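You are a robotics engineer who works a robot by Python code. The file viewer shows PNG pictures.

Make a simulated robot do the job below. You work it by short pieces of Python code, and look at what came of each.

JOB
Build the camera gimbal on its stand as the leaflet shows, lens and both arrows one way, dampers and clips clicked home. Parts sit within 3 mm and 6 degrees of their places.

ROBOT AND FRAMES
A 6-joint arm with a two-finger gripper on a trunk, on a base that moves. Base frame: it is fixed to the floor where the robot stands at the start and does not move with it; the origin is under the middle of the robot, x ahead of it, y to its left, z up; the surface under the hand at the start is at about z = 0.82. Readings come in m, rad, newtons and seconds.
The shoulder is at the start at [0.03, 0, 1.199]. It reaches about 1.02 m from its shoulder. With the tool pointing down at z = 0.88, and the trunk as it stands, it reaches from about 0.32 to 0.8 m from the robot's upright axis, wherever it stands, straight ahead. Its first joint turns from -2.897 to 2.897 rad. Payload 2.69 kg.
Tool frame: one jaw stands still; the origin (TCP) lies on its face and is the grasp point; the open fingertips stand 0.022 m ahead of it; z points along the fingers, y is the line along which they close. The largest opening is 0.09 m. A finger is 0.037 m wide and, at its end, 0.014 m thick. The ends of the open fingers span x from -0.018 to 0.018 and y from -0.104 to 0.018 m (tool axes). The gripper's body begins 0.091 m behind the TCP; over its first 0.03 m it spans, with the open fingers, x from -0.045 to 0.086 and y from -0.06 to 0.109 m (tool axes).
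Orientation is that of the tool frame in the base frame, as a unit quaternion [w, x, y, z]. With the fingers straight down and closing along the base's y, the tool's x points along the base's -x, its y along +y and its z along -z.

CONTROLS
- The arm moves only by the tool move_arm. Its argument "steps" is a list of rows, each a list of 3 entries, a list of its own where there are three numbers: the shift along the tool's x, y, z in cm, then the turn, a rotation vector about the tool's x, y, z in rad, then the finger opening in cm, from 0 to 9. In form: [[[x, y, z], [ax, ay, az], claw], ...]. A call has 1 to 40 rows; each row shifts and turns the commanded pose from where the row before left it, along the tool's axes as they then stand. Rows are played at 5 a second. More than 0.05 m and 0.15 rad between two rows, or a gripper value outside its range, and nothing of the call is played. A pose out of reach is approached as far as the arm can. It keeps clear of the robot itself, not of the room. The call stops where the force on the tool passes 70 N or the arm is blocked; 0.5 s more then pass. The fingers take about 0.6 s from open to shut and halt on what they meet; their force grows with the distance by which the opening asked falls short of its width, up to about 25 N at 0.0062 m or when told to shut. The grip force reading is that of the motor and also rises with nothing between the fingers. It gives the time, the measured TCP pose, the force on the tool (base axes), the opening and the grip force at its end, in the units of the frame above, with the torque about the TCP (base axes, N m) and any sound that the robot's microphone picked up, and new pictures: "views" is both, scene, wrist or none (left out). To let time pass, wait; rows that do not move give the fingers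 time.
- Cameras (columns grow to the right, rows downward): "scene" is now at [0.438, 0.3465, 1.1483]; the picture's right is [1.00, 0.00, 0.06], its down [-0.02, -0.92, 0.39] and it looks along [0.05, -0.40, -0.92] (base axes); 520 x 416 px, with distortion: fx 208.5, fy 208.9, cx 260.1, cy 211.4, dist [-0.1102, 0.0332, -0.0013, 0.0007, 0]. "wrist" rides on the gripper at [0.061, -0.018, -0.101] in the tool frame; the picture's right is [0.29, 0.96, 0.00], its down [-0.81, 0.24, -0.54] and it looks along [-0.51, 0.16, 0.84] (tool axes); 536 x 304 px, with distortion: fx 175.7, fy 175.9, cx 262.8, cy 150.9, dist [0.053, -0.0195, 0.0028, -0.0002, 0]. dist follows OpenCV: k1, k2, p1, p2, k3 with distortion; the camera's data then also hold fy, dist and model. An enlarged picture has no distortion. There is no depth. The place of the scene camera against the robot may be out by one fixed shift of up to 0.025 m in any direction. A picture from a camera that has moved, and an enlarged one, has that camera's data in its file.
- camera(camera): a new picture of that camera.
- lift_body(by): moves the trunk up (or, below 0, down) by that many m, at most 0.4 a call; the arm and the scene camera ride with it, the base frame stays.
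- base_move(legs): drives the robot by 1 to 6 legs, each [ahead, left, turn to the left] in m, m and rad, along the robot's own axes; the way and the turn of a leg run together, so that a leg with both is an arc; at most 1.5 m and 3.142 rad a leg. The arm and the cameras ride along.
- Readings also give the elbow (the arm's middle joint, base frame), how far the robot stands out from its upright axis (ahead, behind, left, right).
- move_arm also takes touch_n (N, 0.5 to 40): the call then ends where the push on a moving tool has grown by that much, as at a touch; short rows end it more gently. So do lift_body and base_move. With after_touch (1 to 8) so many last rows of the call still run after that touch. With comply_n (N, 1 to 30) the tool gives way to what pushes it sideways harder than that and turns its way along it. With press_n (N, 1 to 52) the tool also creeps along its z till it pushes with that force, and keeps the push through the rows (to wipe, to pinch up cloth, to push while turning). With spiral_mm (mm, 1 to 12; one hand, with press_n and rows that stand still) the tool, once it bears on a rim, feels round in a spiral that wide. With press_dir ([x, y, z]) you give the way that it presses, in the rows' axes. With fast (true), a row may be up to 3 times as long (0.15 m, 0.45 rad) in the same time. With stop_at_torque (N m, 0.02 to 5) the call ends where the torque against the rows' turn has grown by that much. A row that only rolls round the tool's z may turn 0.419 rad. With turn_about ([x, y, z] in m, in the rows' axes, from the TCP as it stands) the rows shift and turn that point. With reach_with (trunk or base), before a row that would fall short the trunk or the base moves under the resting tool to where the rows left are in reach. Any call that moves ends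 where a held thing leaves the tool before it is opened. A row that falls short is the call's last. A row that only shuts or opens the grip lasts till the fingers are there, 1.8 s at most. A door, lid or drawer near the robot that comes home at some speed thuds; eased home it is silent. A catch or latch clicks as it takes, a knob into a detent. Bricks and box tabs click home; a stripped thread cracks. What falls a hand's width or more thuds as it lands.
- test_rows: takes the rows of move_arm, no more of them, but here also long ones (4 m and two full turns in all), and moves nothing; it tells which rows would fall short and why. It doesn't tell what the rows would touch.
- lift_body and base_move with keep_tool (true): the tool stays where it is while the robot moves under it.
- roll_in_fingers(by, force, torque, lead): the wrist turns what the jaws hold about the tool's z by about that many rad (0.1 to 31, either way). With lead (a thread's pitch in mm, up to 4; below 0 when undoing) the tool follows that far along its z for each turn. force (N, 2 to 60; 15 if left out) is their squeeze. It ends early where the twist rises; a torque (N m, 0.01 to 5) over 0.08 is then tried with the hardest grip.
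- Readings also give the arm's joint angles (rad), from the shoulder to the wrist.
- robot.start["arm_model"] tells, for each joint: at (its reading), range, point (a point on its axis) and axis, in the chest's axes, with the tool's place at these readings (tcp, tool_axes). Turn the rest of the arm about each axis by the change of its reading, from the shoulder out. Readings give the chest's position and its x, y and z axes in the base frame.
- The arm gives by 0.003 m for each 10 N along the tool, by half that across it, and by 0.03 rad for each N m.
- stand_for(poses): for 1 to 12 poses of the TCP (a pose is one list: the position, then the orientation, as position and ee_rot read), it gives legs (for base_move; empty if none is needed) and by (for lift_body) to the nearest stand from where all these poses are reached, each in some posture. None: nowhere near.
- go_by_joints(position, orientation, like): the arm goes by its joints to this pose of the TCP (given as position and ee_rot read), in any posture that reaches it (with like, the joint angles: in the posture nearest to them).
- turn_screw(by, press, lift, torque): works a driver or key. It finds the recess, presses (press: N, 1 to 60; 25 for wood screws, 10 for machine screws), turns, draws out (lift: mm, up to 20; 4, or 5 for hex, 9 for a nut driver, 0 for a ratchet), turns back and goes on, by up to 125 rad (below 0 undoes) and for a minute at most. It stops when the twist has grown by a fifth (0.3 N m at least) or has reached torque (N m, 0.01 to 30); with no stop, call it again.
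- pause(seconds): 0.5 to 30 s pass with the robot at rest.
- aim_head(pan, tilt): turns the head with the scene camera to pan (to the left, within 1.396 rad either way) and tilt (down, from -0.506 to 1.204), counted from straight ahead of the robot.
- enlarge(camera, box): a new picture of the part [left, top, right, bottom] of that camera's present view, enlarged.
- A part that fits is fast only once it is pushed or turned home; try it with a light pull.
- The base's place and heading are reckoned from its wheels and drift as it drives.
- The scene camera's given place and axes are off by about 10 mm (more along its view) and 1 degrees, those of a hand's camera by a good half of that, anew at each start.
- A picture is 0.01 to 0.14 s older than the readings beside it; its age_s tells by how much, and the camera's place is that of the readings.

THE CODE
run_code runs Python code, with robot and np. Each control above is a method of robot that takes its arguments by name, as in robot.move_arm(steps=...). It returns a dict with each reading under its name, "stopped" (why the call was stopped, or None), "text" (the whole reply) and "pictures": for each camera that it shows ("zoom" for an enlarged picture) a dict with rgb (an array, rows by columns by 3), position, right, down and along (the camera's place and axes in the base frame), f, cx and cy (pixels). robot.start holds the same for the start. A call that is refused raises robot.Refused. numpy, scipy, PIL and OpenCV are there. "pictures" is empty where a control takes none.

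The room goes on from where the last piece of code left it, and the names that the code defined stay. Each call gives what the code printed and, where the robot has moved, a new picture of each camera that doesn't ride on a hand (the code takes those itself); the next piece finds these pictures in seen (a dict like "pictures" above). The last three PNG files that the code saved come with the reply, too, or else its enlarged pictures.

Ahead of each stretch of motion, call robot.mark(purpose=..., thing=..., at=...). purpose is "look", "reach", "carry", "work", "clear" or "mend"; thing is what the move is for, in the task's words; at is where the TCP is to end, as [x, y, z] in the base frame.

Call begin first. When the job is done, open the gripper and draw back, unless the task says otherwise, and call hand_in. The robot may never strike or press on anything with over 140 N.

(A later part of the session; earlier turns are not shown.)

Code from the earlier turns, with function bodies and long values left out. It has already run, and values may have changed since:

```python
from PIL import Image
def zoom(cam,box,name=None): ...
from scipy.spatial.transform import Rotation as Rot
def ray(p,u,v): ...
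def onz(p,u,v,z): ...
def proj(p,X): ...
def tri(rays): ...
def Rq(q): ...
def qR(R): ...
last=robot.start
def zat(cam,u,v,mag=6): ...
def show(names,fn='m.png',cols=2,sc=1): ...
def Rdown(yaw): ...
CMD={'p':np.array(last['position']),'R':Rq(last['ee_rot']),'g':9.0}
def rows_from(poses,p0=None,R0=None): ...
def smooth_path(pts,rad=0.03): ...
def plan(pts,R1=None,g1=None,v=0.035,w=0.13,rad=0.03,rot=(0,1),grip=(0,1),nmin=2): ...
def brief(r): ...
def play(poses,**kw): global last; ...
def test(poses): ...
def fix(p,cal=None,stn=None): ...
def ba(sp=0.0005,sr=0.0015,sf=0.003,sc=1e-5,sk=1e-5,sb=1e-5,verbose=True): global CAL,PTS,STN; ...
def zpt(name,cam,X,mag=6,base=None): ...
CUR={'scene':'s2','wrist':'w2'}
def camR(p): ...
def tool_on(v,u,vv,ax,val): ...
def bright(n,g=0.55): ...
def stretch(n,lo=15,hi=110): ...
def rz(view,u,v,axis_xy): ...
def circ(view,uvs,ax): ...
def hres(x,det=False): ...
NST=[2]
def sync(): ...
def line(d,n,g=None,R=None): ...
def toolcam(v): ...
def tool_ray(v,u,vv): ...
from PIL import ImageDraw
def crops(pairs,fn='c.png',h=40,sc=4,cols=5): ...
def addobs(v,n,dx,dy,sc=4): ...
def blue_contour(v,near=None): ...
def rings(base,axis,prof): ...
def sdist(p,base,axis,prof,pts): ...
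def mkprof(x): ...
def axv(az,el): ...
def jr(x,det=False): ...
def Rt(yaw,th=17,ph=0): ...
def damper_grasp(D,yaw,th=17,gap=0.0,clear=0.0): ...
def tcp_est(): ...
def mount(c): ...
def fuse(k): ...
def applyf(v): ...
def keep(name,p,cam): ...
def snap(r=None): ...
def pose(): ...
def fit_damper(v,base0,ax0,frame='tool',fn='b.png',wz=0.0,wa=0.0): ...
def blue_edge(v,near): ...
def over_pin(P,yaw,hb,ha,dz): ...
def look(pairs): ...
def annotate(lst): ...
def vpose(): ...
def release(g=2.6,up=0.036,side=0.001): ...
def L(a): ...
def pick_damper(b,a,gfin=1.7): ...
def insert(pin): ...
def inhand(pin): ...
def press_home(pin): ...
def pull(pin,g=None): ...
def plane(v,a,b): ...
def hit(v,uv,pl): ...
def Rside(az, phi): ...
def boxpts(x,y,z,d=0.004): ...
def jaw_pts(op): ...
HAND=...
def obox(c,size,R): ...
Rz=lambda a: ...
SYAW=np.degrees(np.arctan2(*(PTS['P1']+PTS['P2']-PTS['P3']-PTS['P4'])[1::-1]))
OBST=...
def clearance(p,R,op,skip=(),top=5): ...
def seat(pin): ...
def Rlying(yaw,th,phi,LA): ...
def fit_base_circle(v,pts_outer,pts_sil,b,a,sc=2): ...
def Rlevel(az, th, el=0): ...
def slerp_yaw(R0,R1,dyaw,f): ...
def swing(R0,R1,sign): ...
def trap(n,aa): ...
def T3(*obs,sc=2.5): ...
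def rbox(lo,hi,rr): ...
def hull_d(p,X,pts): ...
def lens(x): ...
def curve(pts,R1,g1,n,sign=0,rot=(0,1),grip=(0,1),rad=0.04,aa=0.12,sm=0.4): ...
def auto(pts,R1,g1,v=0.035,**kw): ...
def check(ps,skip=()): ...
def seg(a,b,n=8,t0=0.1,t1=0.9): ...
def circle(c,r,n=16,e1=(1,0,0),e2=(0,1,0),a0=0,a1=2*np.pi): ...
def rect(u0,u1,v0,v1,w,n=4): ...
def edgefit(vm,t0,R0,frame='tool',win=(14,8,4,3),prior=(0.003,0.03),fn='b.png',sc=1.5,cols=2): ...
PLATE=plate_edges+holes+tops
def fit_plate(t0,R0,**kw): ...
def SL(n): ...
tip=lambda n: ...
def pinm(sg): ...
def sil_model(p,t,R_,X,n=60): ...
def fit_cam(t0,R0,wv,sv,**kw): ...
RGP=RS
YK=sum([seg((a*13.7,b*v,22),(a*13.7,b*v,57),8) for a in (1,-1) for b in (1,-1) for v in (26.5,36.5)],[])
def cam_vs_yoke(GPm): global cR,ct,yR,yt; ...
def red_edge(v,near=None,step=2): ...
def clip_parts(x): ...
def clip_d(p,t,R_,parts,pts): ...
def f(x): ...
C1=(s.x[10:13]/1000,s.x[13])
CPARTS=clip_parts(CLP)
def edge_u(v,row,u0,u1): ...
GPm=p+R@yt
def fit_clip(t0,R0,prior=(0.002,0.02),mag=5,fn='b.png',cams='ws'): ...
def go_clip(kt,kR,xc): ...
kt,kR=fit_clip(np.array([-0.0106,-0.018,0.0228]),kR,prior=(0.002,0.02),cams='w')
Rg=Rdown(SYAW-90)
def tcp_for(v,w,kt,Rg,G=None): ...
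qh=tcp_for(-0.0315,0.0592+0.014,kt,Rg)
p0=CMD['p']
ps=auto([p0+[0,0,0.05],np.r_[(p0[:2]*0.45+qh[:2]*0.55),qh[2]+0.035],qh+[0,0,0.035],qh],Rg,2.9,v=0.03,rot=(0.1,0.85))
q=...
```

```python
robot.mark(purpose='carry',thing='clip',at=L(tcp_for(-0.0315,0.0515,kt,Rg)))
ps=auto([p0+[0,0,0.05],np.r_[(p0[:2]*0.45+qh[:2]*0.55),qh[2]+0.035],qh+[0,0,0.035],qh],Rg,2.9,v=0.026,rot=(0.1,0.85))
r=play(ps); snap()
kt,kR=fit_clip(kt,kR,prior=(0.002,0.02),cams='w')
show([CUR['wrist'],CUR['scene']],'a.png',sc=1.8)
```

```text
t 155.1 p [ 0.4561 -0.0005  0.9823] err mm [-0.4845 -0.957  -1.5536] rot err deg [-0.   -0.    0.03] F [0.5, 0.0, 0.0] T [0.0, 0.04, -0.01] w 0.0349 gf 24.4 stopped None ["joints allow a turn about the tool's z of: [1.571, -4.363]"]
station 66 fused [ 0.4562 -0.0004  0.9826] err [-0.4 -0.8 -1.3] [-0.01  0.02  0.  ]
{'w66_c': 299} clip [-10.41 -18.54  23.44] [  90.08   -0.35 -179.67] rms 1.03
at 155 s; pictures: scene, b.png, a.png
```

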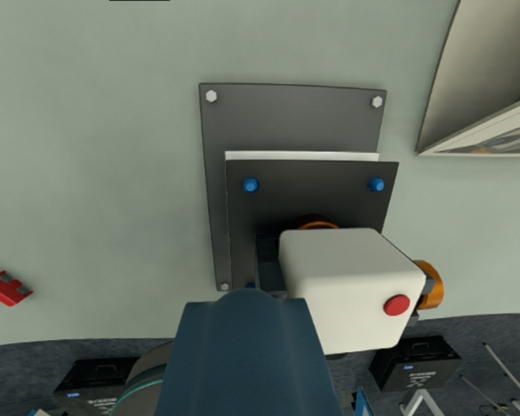

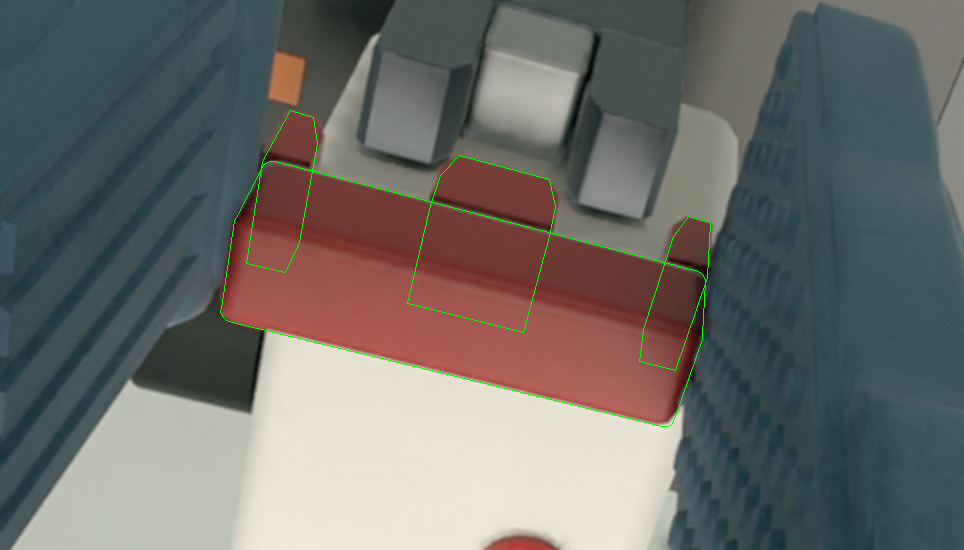

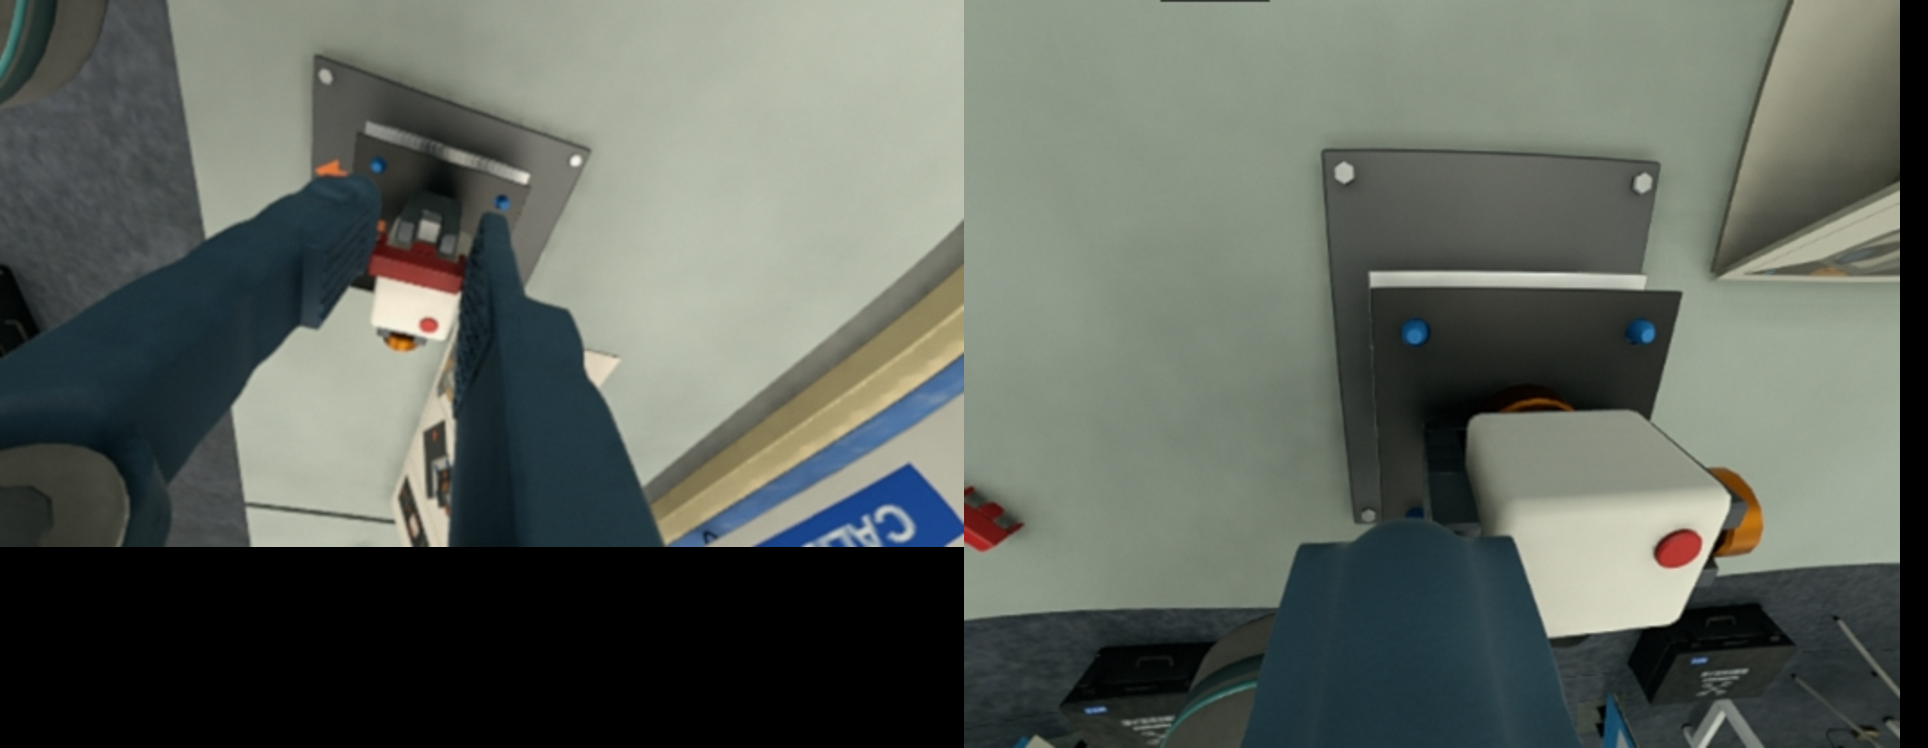

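```python
p,R=pose(); k=NST[0]
print(len(PLATE),len(YK)); 
print(np.array([m[0] for m in YK]).round(4)*1000)
keep(f'w{k}_p',zat('wrist',240,112,2.2),'wrist'); keep(f's{k}_p',zat('scene',310,240,1.6),'scene')
gt,gR=edgefit({f'w{k}_p':PLATE,f's{k}_p':PLATE},R.T@(GPm-p),R.T@RGP,win=(6,4,3),prior=(0.002,0.01),sc=1.8)
print(gt*1000,(p+R@gt))
print('clip in yoke frame',gR.T@(kt-gt)*1000)
```

```text
152 64
[[ 13.7  26.5  25.5]
 [ 13.7  26.5  29.5]
 [ 13.7  26.5  33.5]
 [ 13.7  26.5  37.5]
 [ 13.7  26.5  41.5]
 [ 13.7  26.5  45.5]
 [ 13.7  26.5  49.5]
 [ 13.7  26.5  53.5]
 [ 13.7  36.5  25.5]
 [ 13.7  36.5  29.5]
 [ 13.7  36.5  33.5]
 [ 13.7  36.5  37.5]
 [ 13.7  36.5  41.5]
 [ 13.7  36.5  45.5]
 [ 13.7  36.5  49.5]
 [ 13.7  36.5  53.5]
 [ 13.7 -26.5  25.5]
 [ 13.7 -26.5  29.5]
 [ 13.7 -26.5  33.5]
 [ 13.7 -26.5  37.5]
 [ 13.7 -26.5  41.5]
 [ 13.7 -26.5  45.5]
 [ 13.7 -26.5  49.5]
 [ 13.7 -26.5  53.5]
 [ 13.7 -36.5  25.5]
 [ 13.7 -36.5  29.5]
 [ 13.7 -36.5  33.5]
 [ 13.7 -36.5  37.5]
 [ 13.7 -36.5  41.5]
 [ 13.7 -36.5  45.5]
 [ 13.7 -36.5  49.5]
 [ 13.7 -36.5  53.5]
 [-13.7  26.5  25.5]
 [-13.7  26.5  29.5]
 [-13.7  26.5  33.5]
 [-13.7  26.5  37.5]
 [-13.7  26.5  41.5]
 [-13.7  26.5  45.5]
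 [-13.7  26.5  49.5]
 [-13.7  26.5  53.5]
 [-13.7  36.5  25.5]
 [-13.7  36.5  29.5]
 [-13.7  36.5  33.5]
 [-13.7  36.5  37.5]
 [-13.7  36.5  41.5]
 [-13.7  36.5  45.5]
 [-13.7  36.5  49.5]
 [-13.7  36.5  53.5]
 [-13.7 -26.5  25.5]
 [-13.7 -26.5  29.5]
 [-13.7 -26.5  33.5]
 [-13.7 -26.5  37.5]
 [-13.7 -26.5  41.5]
 [-13.7 -26.5  45.5]
 [-13.7 -26.5  49.5]
 [-13.7 -26.5  53.5]
 [-13.7 -36.5  25.5]
 [-13.7 -36.5  29.5]
 [-13.7 -36.5  33.5]
 [-13.7 -36.5  37.5]
 [-13.7 -36.5  41.5]
 [-13.7 -36.5  45.5]
 [-13.7 -36.5  49.5]
 [-13.7 -36.5  53.5]]
edges 213 inliers 155 shift mm [-0.12  0.19  0.27] turn deg [-0.33 -0.01 -0.14]
[-41.2495 -17.9461  95.5896] [ 0.4452 -0.044   0.887 ]
clip in yoke frame [  0.0703 -30.8349  72.1528]
at 155 s; pictures: b.png
```

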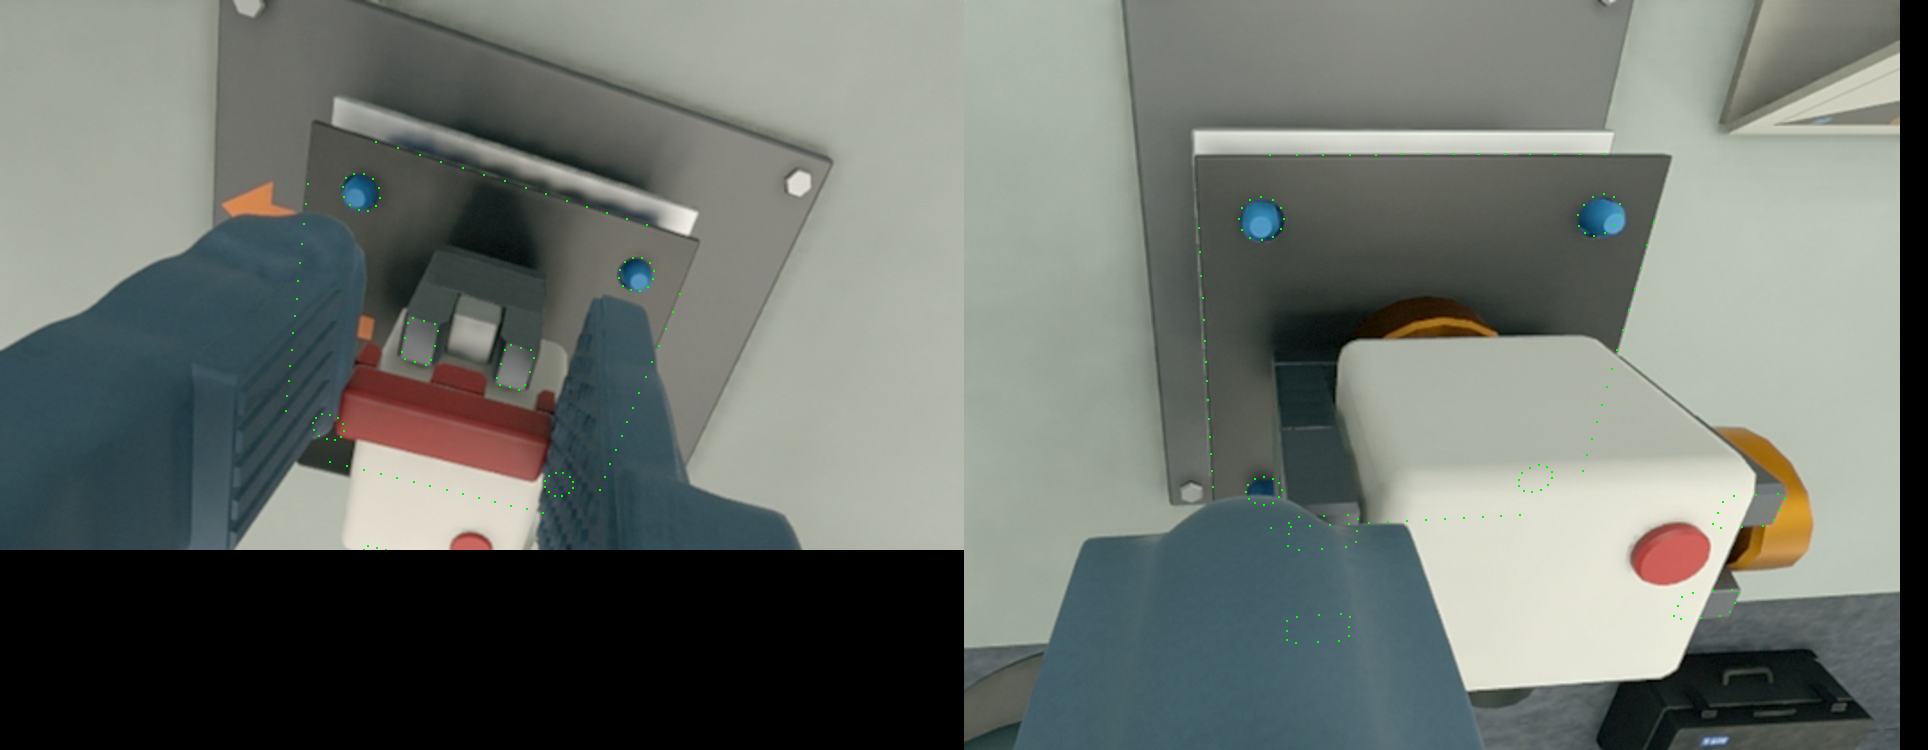

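```python
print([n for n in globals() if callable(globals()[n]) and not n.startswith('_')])
F=HAND['finger']; print(F.min(0),F.max(0))
keep(f's{k}_f',zat('scene',290,320,3.0),'scene'); v=f's{k}_f'; tc=toolcam(v)
im=Image.fromarray(bright(v,0.65)); sc=1.8; im=im.resize((int(im.width*sc),int(im.height*sc)),Image.BICUBIC); dr=ImageDraw.Draw(im)
for y,col in ((0,(0,255,0)),(0.004,(255,255,0))):
  for z in np.arange(0.022,0.0,-0.002):
    for x in (-0.015,-0.016,-0.017,-0.018):
        q=proj(tc,np.array([x,y,z]))*sc; dr.rectangle([q[0]-1,q[1]-1,q[0]+1,q[1]+1],fill=col)
keep(f'w{k}_f',zat('wrist',262,150,4.0),'wrist'); v=f'w{k}_f'; tc=toolcam(v)
im2=Image.fromarray(bright(v,0.65)); im2=im2.resize((int(im2.width*sc),int(im2.height*sc)),Image.BICUBIC); dr=ImageDraw.Draw(im2)
for y,col in ((0,(0,255,0)),):
  for z in np.arange(0.022,-0.01,-0.002):
    for x in (-0.016,0.016):
        q=proj(tc,np.array([x,y,z]))*sc; dr.rectangle([q[0]-1,q[1]-1,q[0]+1,q[1]+1],fill=col)
show([np.array(im),np.array(im2)],'a.png')
```

```text
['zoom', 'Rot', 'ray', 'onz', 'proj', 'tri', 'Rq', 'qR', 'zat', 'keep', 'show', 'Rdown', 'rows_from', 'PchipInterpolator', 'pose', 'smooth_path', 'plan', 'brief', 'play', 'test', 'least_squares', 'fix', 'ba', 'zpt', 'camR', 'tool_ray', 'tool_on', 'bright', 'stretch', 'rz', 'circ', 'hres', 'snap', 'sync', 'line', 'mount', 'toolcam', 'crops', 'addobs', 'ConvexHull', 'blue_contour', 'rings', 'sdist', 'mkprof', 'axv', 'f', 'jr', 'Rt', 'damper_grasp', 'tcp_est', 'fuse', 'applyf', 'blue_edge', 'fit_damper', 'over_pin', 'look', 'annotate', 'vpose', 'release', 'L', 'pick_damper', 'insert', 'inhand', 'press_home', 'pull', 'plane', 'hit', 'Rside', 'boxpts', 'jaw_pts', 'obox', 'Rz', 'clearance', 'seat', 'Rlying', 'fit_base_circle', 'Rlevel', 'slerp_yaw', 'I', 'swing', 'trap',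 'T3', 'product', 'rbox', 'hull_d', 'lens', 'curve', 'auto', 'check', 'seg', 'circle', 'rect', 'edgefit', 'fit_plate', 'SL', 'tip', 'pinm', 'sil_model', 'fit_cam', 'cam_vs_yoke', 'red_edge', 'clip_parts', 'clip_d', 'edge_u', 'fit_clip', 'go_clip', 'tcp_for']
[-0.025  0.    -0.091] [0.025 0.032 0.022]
at 155 s; pictures: a.png
```

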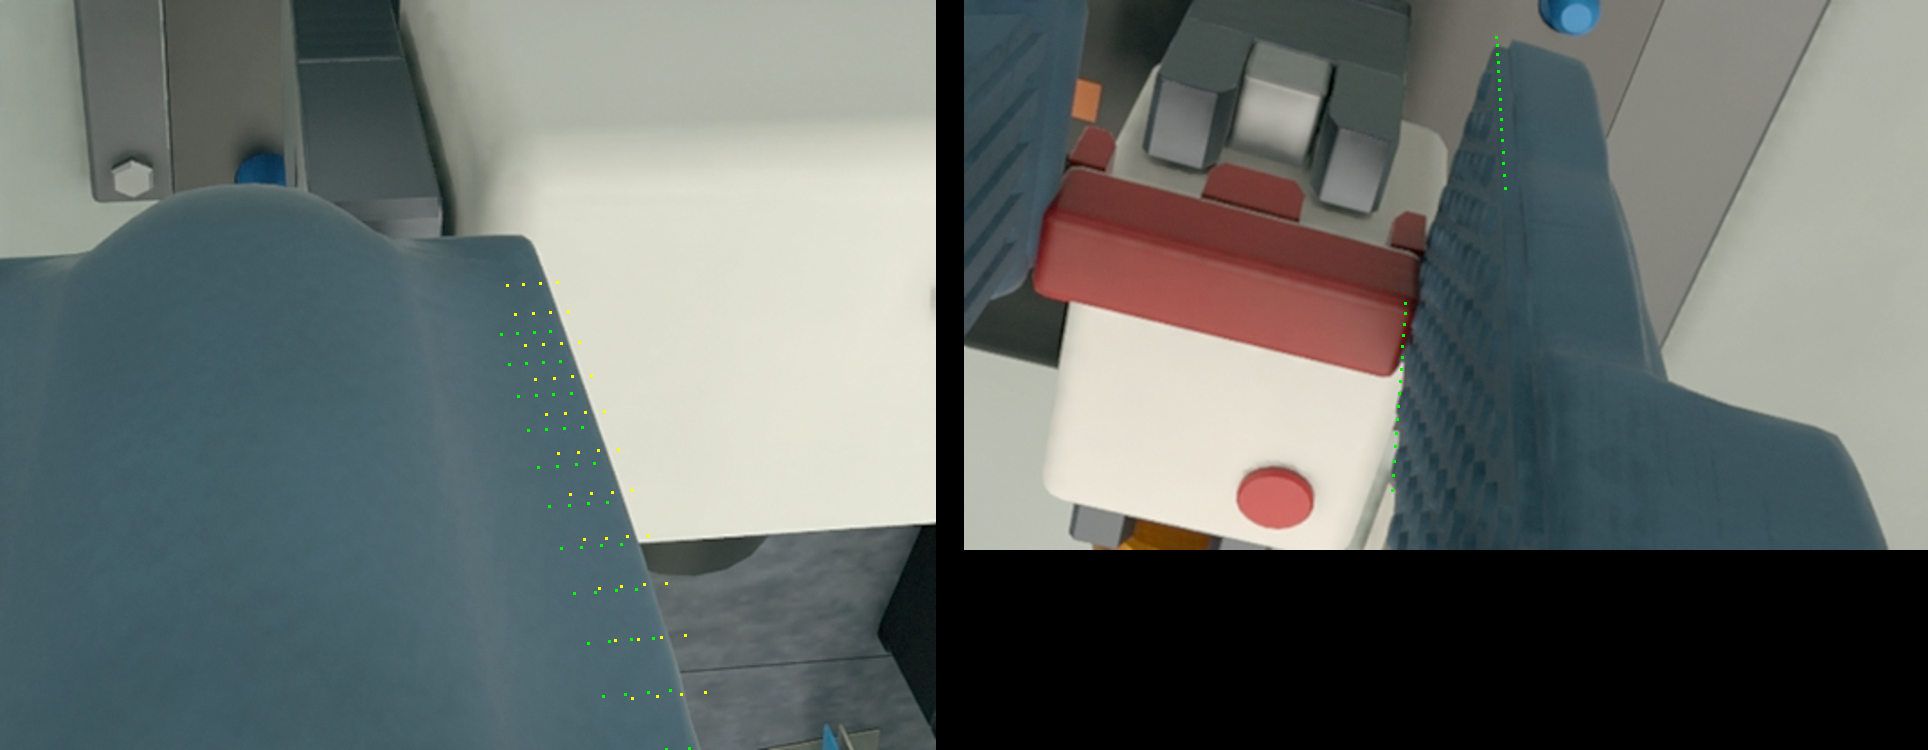

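```python
def yoke_meas(wv=(240,112,2.2),sv=(310,240,1.6)):
    global gt,gR,kt,kR
    p,R=pose(); k=NST[0]
    kt,kR=fit_clip(kt,kR,prior=(0.001,0.02),cams='w',fn='c.png')
    keep(f'w{k}_p',zat('wrist',*wv),'wrist'); keep(f's{k}_p',zat('scene',*sv),'scene')
    gt,gR=edgefit({f'w{k}_p':PLATE,f's{k}_p':PLATE},R.T@(GPm-p),R.T@RGP,win=(6,4,3),prior=(0.002,0.01),sc=1.8)
    c=gR.T@(kt-gt); print('plate at',p+R@gt,'clip in yoke frame',(c*1000).round(2),'rot',np.degrees(Rot.from_matrix(gR.T@kR).as_euler('ZYX')).round(2)); return c
c=gR.T@(kt-gt)
d=RGP@(np.array([0,-0.0318,0.0612])-c); print(d)
q=CMD['p']+d
ps=[(CMD['p']+d*np.array([min(1,f*2.5),min(1,f*2.5),f]),Rg,2.9) for f in (0.2,0.4,0.6,0.75,0.88,1)]
r=play(ps,touch_n=2.5); snap(); c=yoke_meas()
```

```text
[-0.0001  0.001  -0.011 ]
t 156.6 p [0.4557 0.0015 0.9708] err mm [-0.7966  0.0793 -2.1008] rot err deg [0.   0.   0.03] F [-0.3, 0.6, 0.9] T [-0.01, -0.01, 0.01] w 0.0349 gf 23.8 stopped None ["joints allow a turn about the tool's z of: [1.571, -4.363]"]
station 67 fused [0.4558 0.0009 0.9713] err [-0.7 -0.5 -1.6] [ 0.04  0.05 -0.03]
{'w67_c': 231} clip [-11.04 -18.43  24.57] [  89.71    0.21 -178.81] rms 1.39
edges 184 inliers 121 shift mm [0.32 0.07 0.28] turn deg [-0.11 -0.03  0.03]
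plate at [ 0.445  -0.0436  0.887 ] clip in yoke frame [  0.49 -31.15  59.73] rot [-179.71   -0.05    1.26]
at 157 s; pictures: scene, c.png, b.png
```

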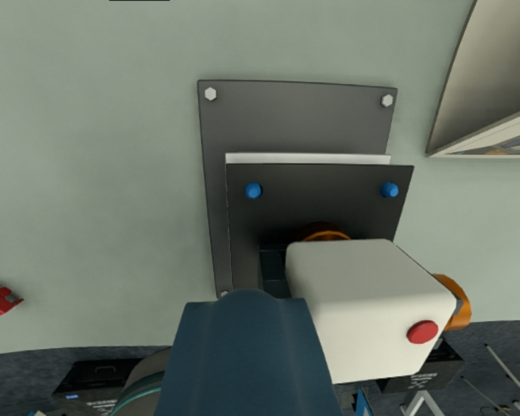

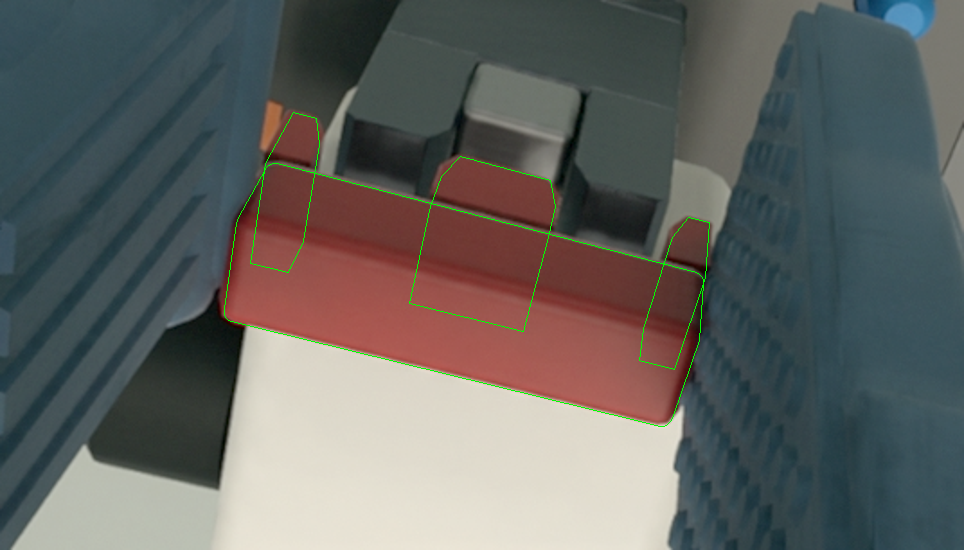

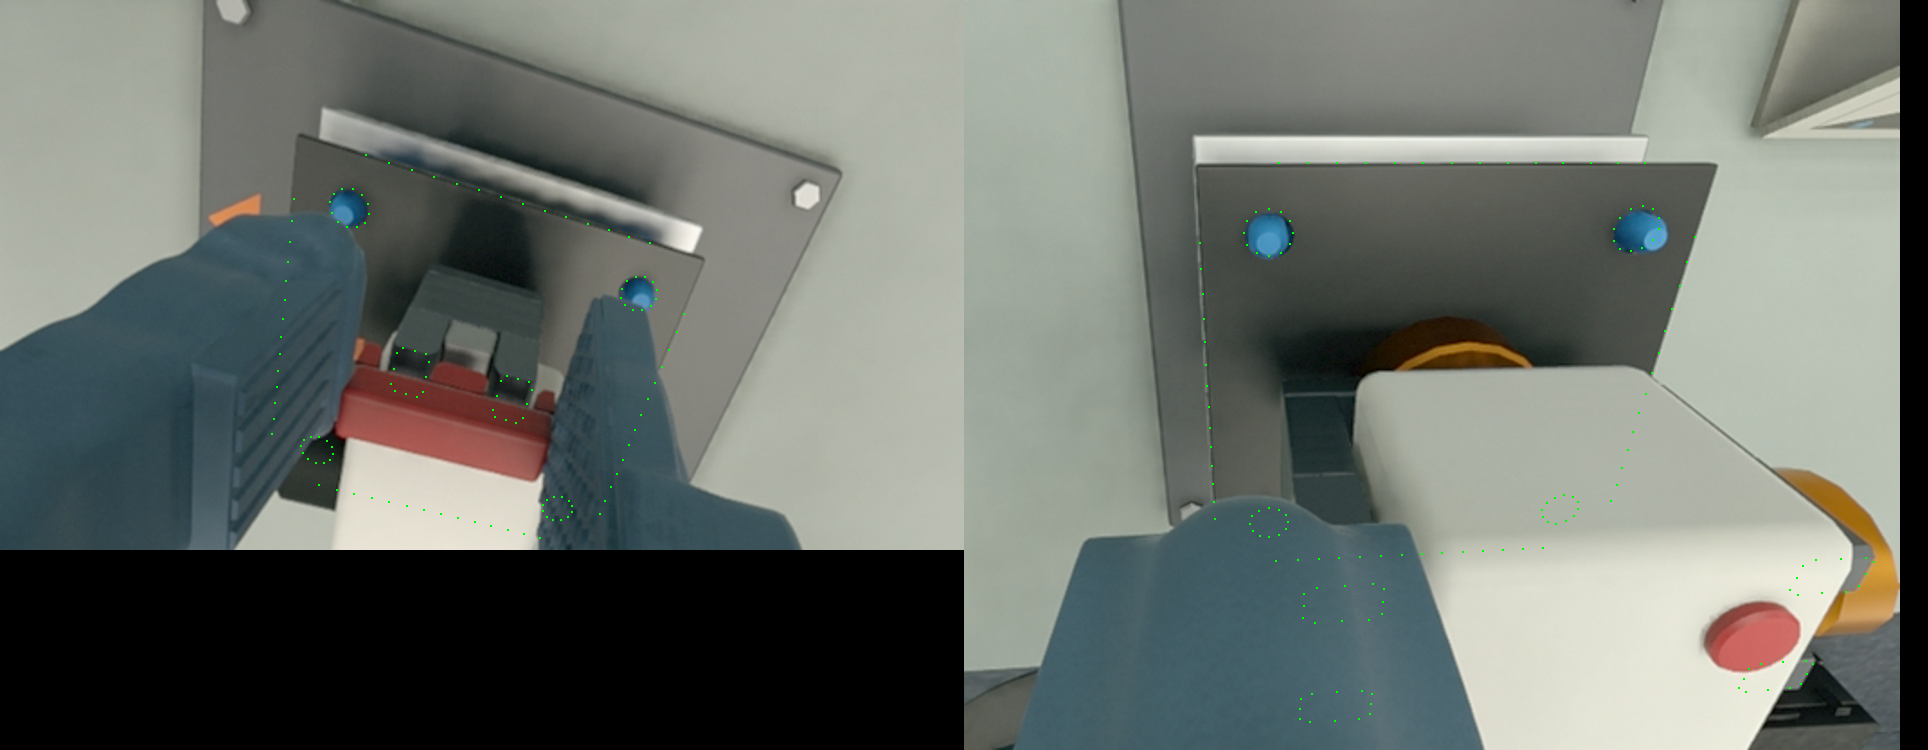

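```python
kt=np.array([-0.01041,-0.01854,0.02344]); kR=Rot.from_euler('ZYX',[90.2,-0.5,-179.7],degrees=True).as_matrix(); KT2,KR2=kt.copy(),kR.copy()
q=CMD['p'].copy()
robot.mark(purpose='work',thing='clip',at=L(pose()[0]-[0,0,0.0094]))
r=play([(q-[0,0,d/1000],Rg,2.9) for d in (1.3,2.6,3.9,5.2,6.4,7.5,8.5,9.4,10.2,11)],touch_n=10); print(r['text']); snap(); c=yoke_meas()
```

```text
t 158.7 p [0.4555 0.0009 0.9634] err mm [-0.9966 -0.5207  1.4992] rot err deg [-0.15 -0.17 -0.05] F [-0.4, 1.0, 5.6] T [-0.1, 0.08, 0.03] w 0.0349 gf 24.6 stopped None ["joints allow a turn about the tool's z of: [1.571, -4.363]", 'heard: snap']
time: 158.7
position: [0.4555, 0.0009, 0.9634]
ee_rot: [0.002, 0.647, 0.762, 0.0]
force: [-0.4, 1.0, 5.6]
torque: [-0.1, 0.08, 0.03]
gripper_width: 0.0349
grip_force: 24.6
joint angles: [-0.003, 0.524, 0.0, 2.208, -0.005, 0.407, 1.415]
elbow: [0.2685, 0.0005, 1.5275]
joints allow a turn about the tool's z of: [1.571, -4.363]
trunk travel left (down, up): [-0.267, 0.273]
robot x, y, heading: [-0.0008, 0.0057, 0.0]
stands out: [0.576, 0.27, 0.27, 0.27]
chest position: [0.0018, -0.0004, 1.1973]
chest axes: [[1.0, 0.0, -0.0024], [0.0, 1.0, -0.0001], [0.0024, 0.0001, 1.0]]
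head pan, tilt: [-0.059, 0.405]
heard: snap
station 68 fused [0.4561 0.0005 0.9634] err [-0.4 -1.   1.5] [-0.13 -0.1  -0.04]
{'w68_c': 224} clip [-10.26 -18.51  23.14] [ 90.09  -0.29 179.95] rms 2.06
edges 148 inliers 105 shift mm [-0.31  0.21 -0.76] turn deg [0.31 0.05 0.09]
plate at [ 0.4453 -0.0442  0.888 ] clip in yoke frame [  0.86 -32.05  52.17] rot [179.96  -0.1   -0.24]
at 159 s; pictures: scene, c.png, b.png
```

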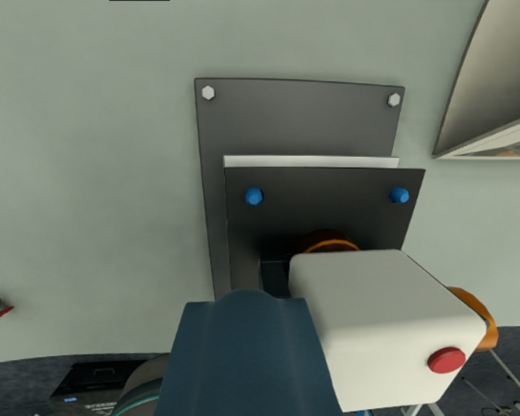

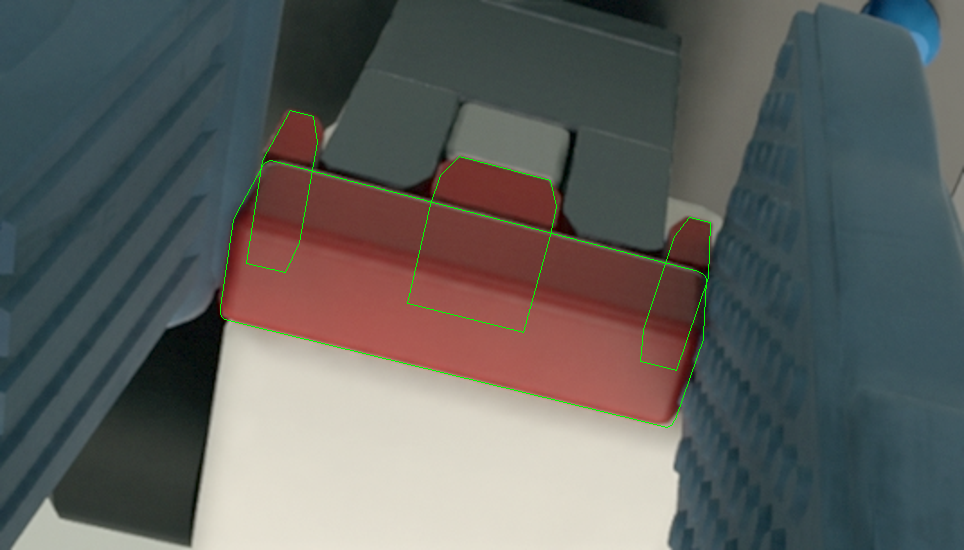

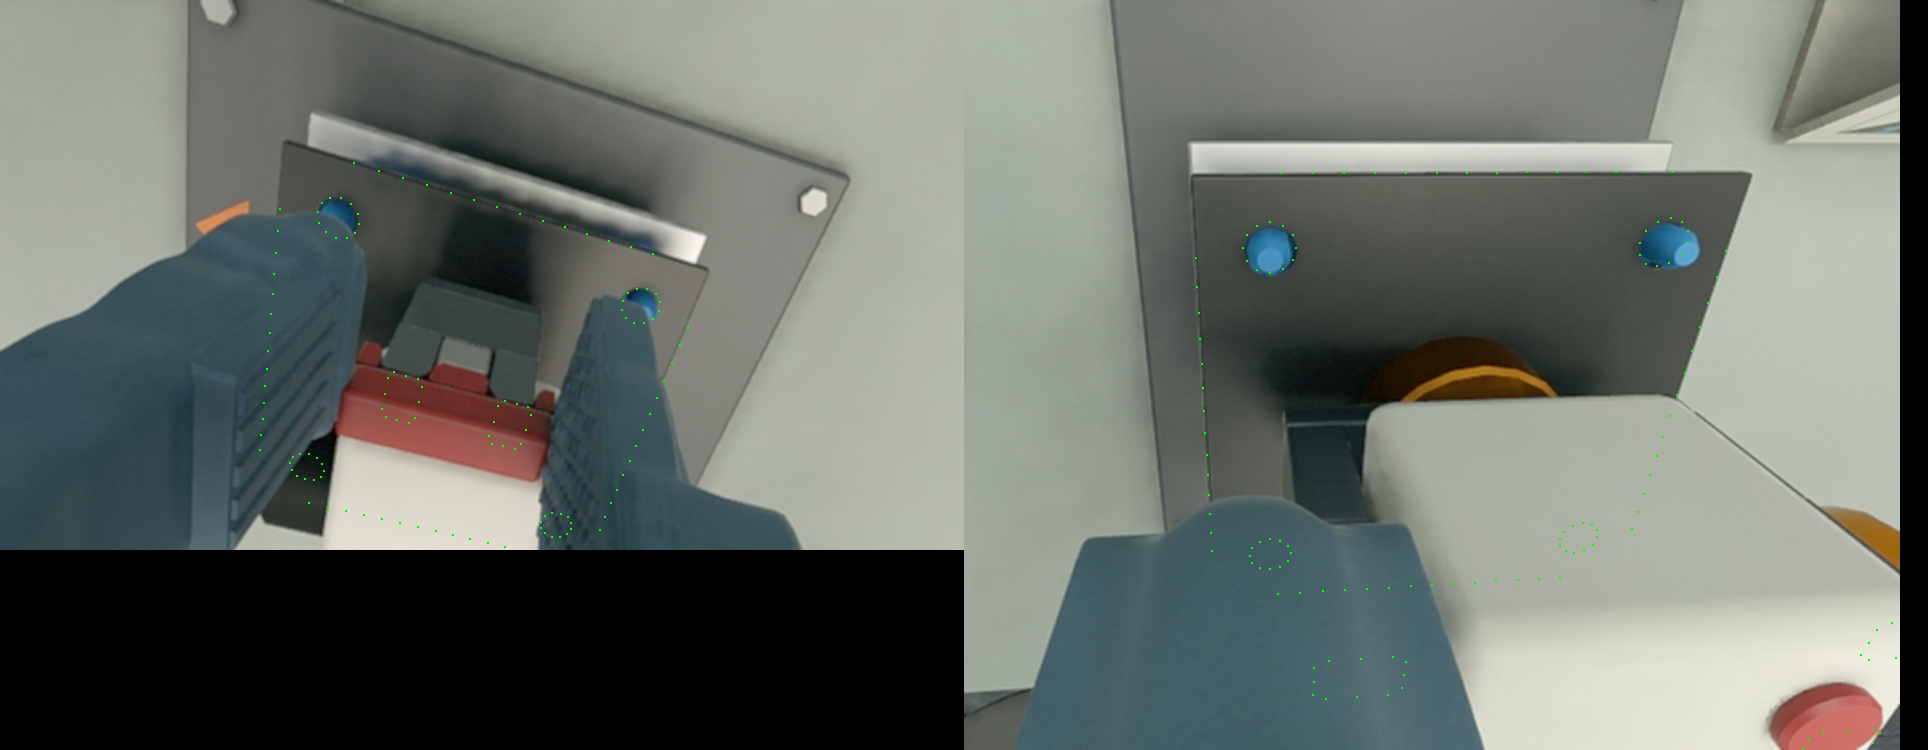

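```python
qs=CMD['p'].copy(); k0=NST[0]
r=play([(qs+[0,0,d/1000],Rg,2.9) for d in (1.5,3.0,4.3,4.3,4.3)]); snap(); kt,kR=KT2,KR2; c=yoke_meas()
```

```text
t 159.8 p [0.4559 0.0016 0.9632] err mm [-0.5966  0.1793 -3.0008] rot err deg [ 0.26 -0.22  0.03] F [1.7, -0.2, -2.8] T [0.14, -0.08, -0.02] w 0.0349 gf 25.1 stopped None ['mean force: [0.86, -0.22, -2.57]', "joints allow a turn about the tool's z of: [1.571, -4.363]"]
station 69 fused [0.456  0.0008 0.9639] err [-0.5 -0.6 -2.3] [ 0.24 -0.22 -0.01]
{'w69_c': 226} clip [-10.28 -18.49  23.2 ] [  90.01   -0.17 -179.97] rms 2.15
edges 148 inliers 103 shift mm [ 0.69  0.43 -0.84] turn deg [0.29 0.51 0.17]
plate at [ 0.4453 -0.0432  0.8881] clip in yoke frame [  1.04 -31.97  52.16] rot [-179.85   -0.38   -0.28]
at 160 s; pictures: scene, c.png, b.png
```

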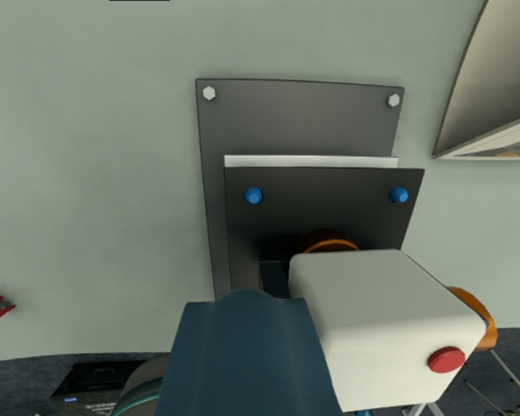

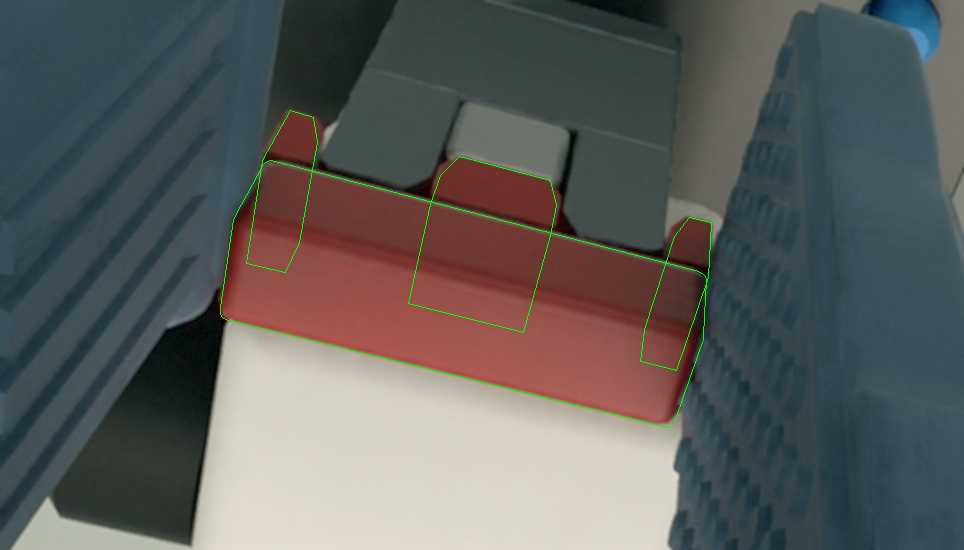

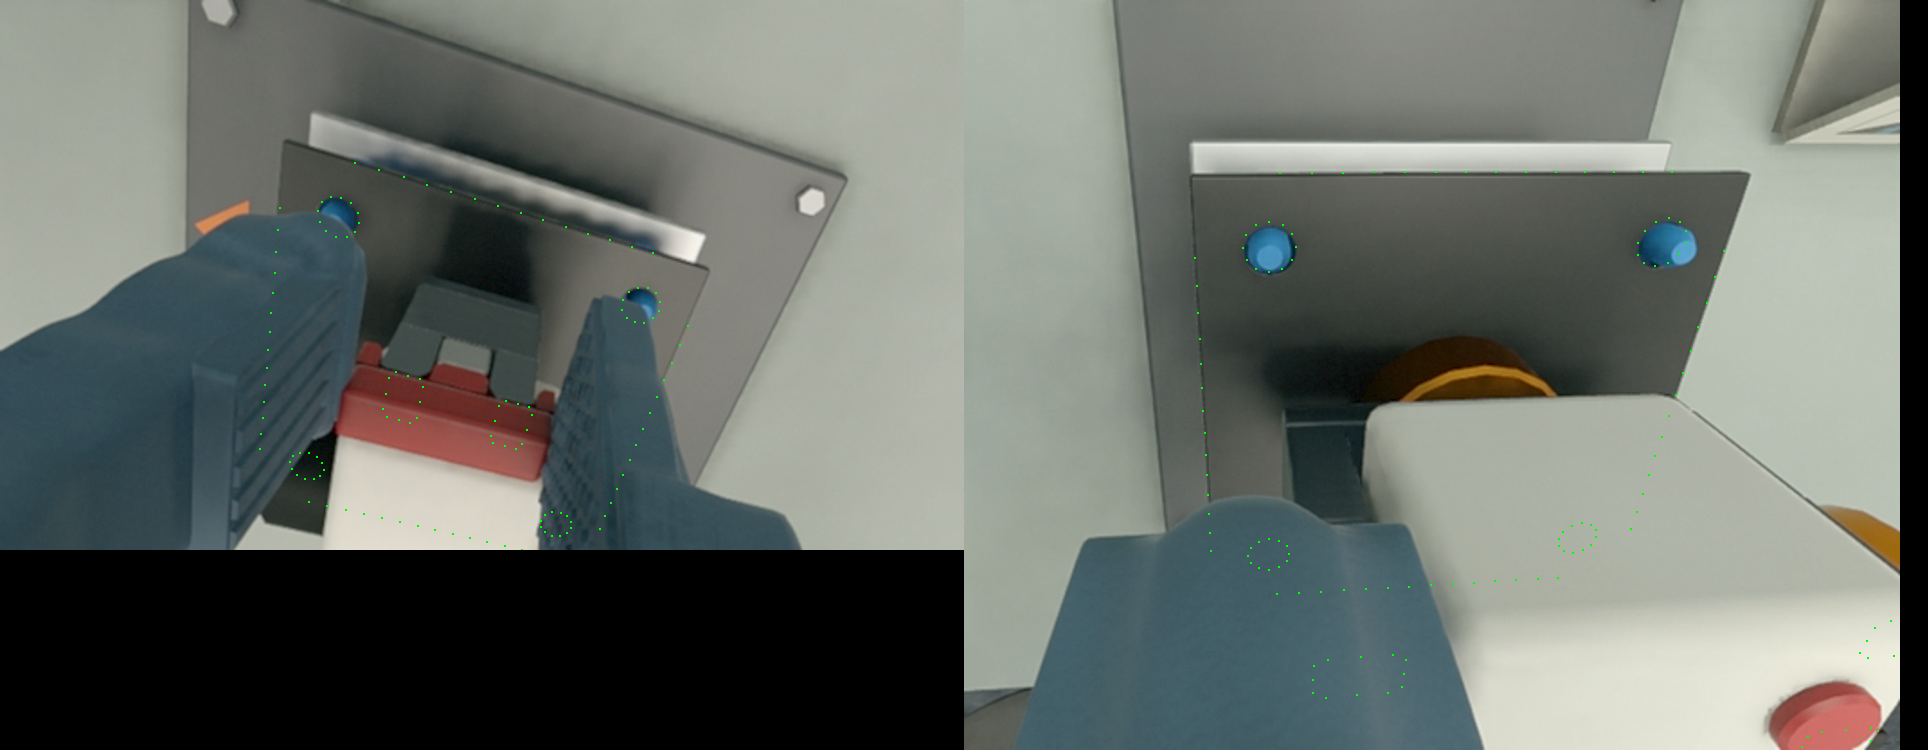

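```python
q=CMD['p']-[0,0,0.0014]; q1=q+Rg@[0.001,0.0015,0]
robot.mark(purpose='clear',thing='clip',at=L(q1+[0,0,0.03]))
rel=[(q,Rg,3.5),(q,Rg,4.2),(q1+[0,0,0.001],Rg,4.2),(q1+Rg@[0.001,0.0005,0]+[0,0,0.008],Rg,4.2),(q1+Rg@[0.003,0.0005,0]+[0,0,0.02],Rg,4.2),(q1+Rg@[0.006,0.0005,0]+[0,0,0.03],Rg,4.2)]
R1=Rdown(C1[1]-90); h1=np.array(C1[0])-R1@[0.011,-0.0205,0.0235]+[0,0,0.03]
sv=dict(CMD); CMD.update(p=rel[-1][0],g=4.2)
ps=auto([CMD['p']+[-0.03,0.07,0.0],h1+[0.01,-0.015,0.04],h1],R1,4.4,v=0.032,rot=(0.1,0.9)); ok=check(ps); print(h1,[a[0].round(3) for a in ps])
CMD.update(sv)
if ok:
    play(rel)
    robot.mark(purpose='reach',thing='clip',at=L(h1-[0,0,0.03]))
    play(ps); snap(); p,R=pose()
    kt,kR=fit_clip(R.T@(np.array(C1[0])-p),R.T@Rz(C1[1]),prior=(0.004,0.03))
    print(p+R@kt, np.degrees(Rot.from_matrix(R@kR).as_euler('ZYX')))
    show([CUR['wrist'],CUR['scene']],'a.png',sc=1.8)
```

```text
11 every row is in reach [(28.2, 'finger', 'armR'), (48.1, 'finger', 'armR'), (74.2, 'finger', 'armR'), (100.2, 'finger', 'armR'), (117.9, 'jaw', 'T4'), (111.9, 'finger', 'table'), (98.3, 'finger', 'table'), (77.2, 'finger', 'c1'), (51.9, 'finger', 'c1'), (24.8, 'finger', 'c1'), (14.0, 'finger', 'c1')]
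[0.3314 0.2404 0.8736] [array([0.453, 0.02 , 0.995]), array([0.441, 0.047, 0.995]), array([0.427, 0.076, 0.991]), array([0.413, 0.102, 0.981]), array([0.399, 0.127, 0.968]), array([0.385, 0.152, 0.954]), array([0.37 , 0.176, 0.941]), array([0.356, 0.201, 0.927]), array([0.342, 0.223, 0.91 ]), array([0.334, 0.236, 0.885]), array([0.331, 0.24 , 0.874])]
t 161.7 p [0.4563 0.0081 0.994 ] err mm [-1.0292 -0.553  -0.8008] rot err deg [ 0.25 -0.06  0.03] F [-0.4, 0.0, -0.2] T [0.01, -0.03, 0.02] w 0.042 gf 0.1 stopped None ["joints allow a turn about the tool's z of: [1.571, -4.363]"]
t 164.5 p [0.3296 0.2411 0.8725] err mm [-1.8057  0.749  -1.1175] rot err deg [-0.15 -0.05 -0.21] F [-0.5, -0.2, -0.2] T [0.01, -0.01, -0.01] w 0.0447 gf 0.0 stopped None ["joints allow a turn about the tool's z of: [1.396, -4.712]"]
station 70 fused [0.3304 0.2403 0.8726] err [-1. -0. -1.] [-0.11 -0.01 -0.21]
{'w70_c': 280, 's70_c': 167} clip [ 12.72 -20.07  51.12] [  90.62   -0.94 -179.04] rms 2.92
[0.3067 0.2392 0.8215] [34.187   0.9924  0.8687]
at 164 s; pictures: scene, b.png, a.png
```

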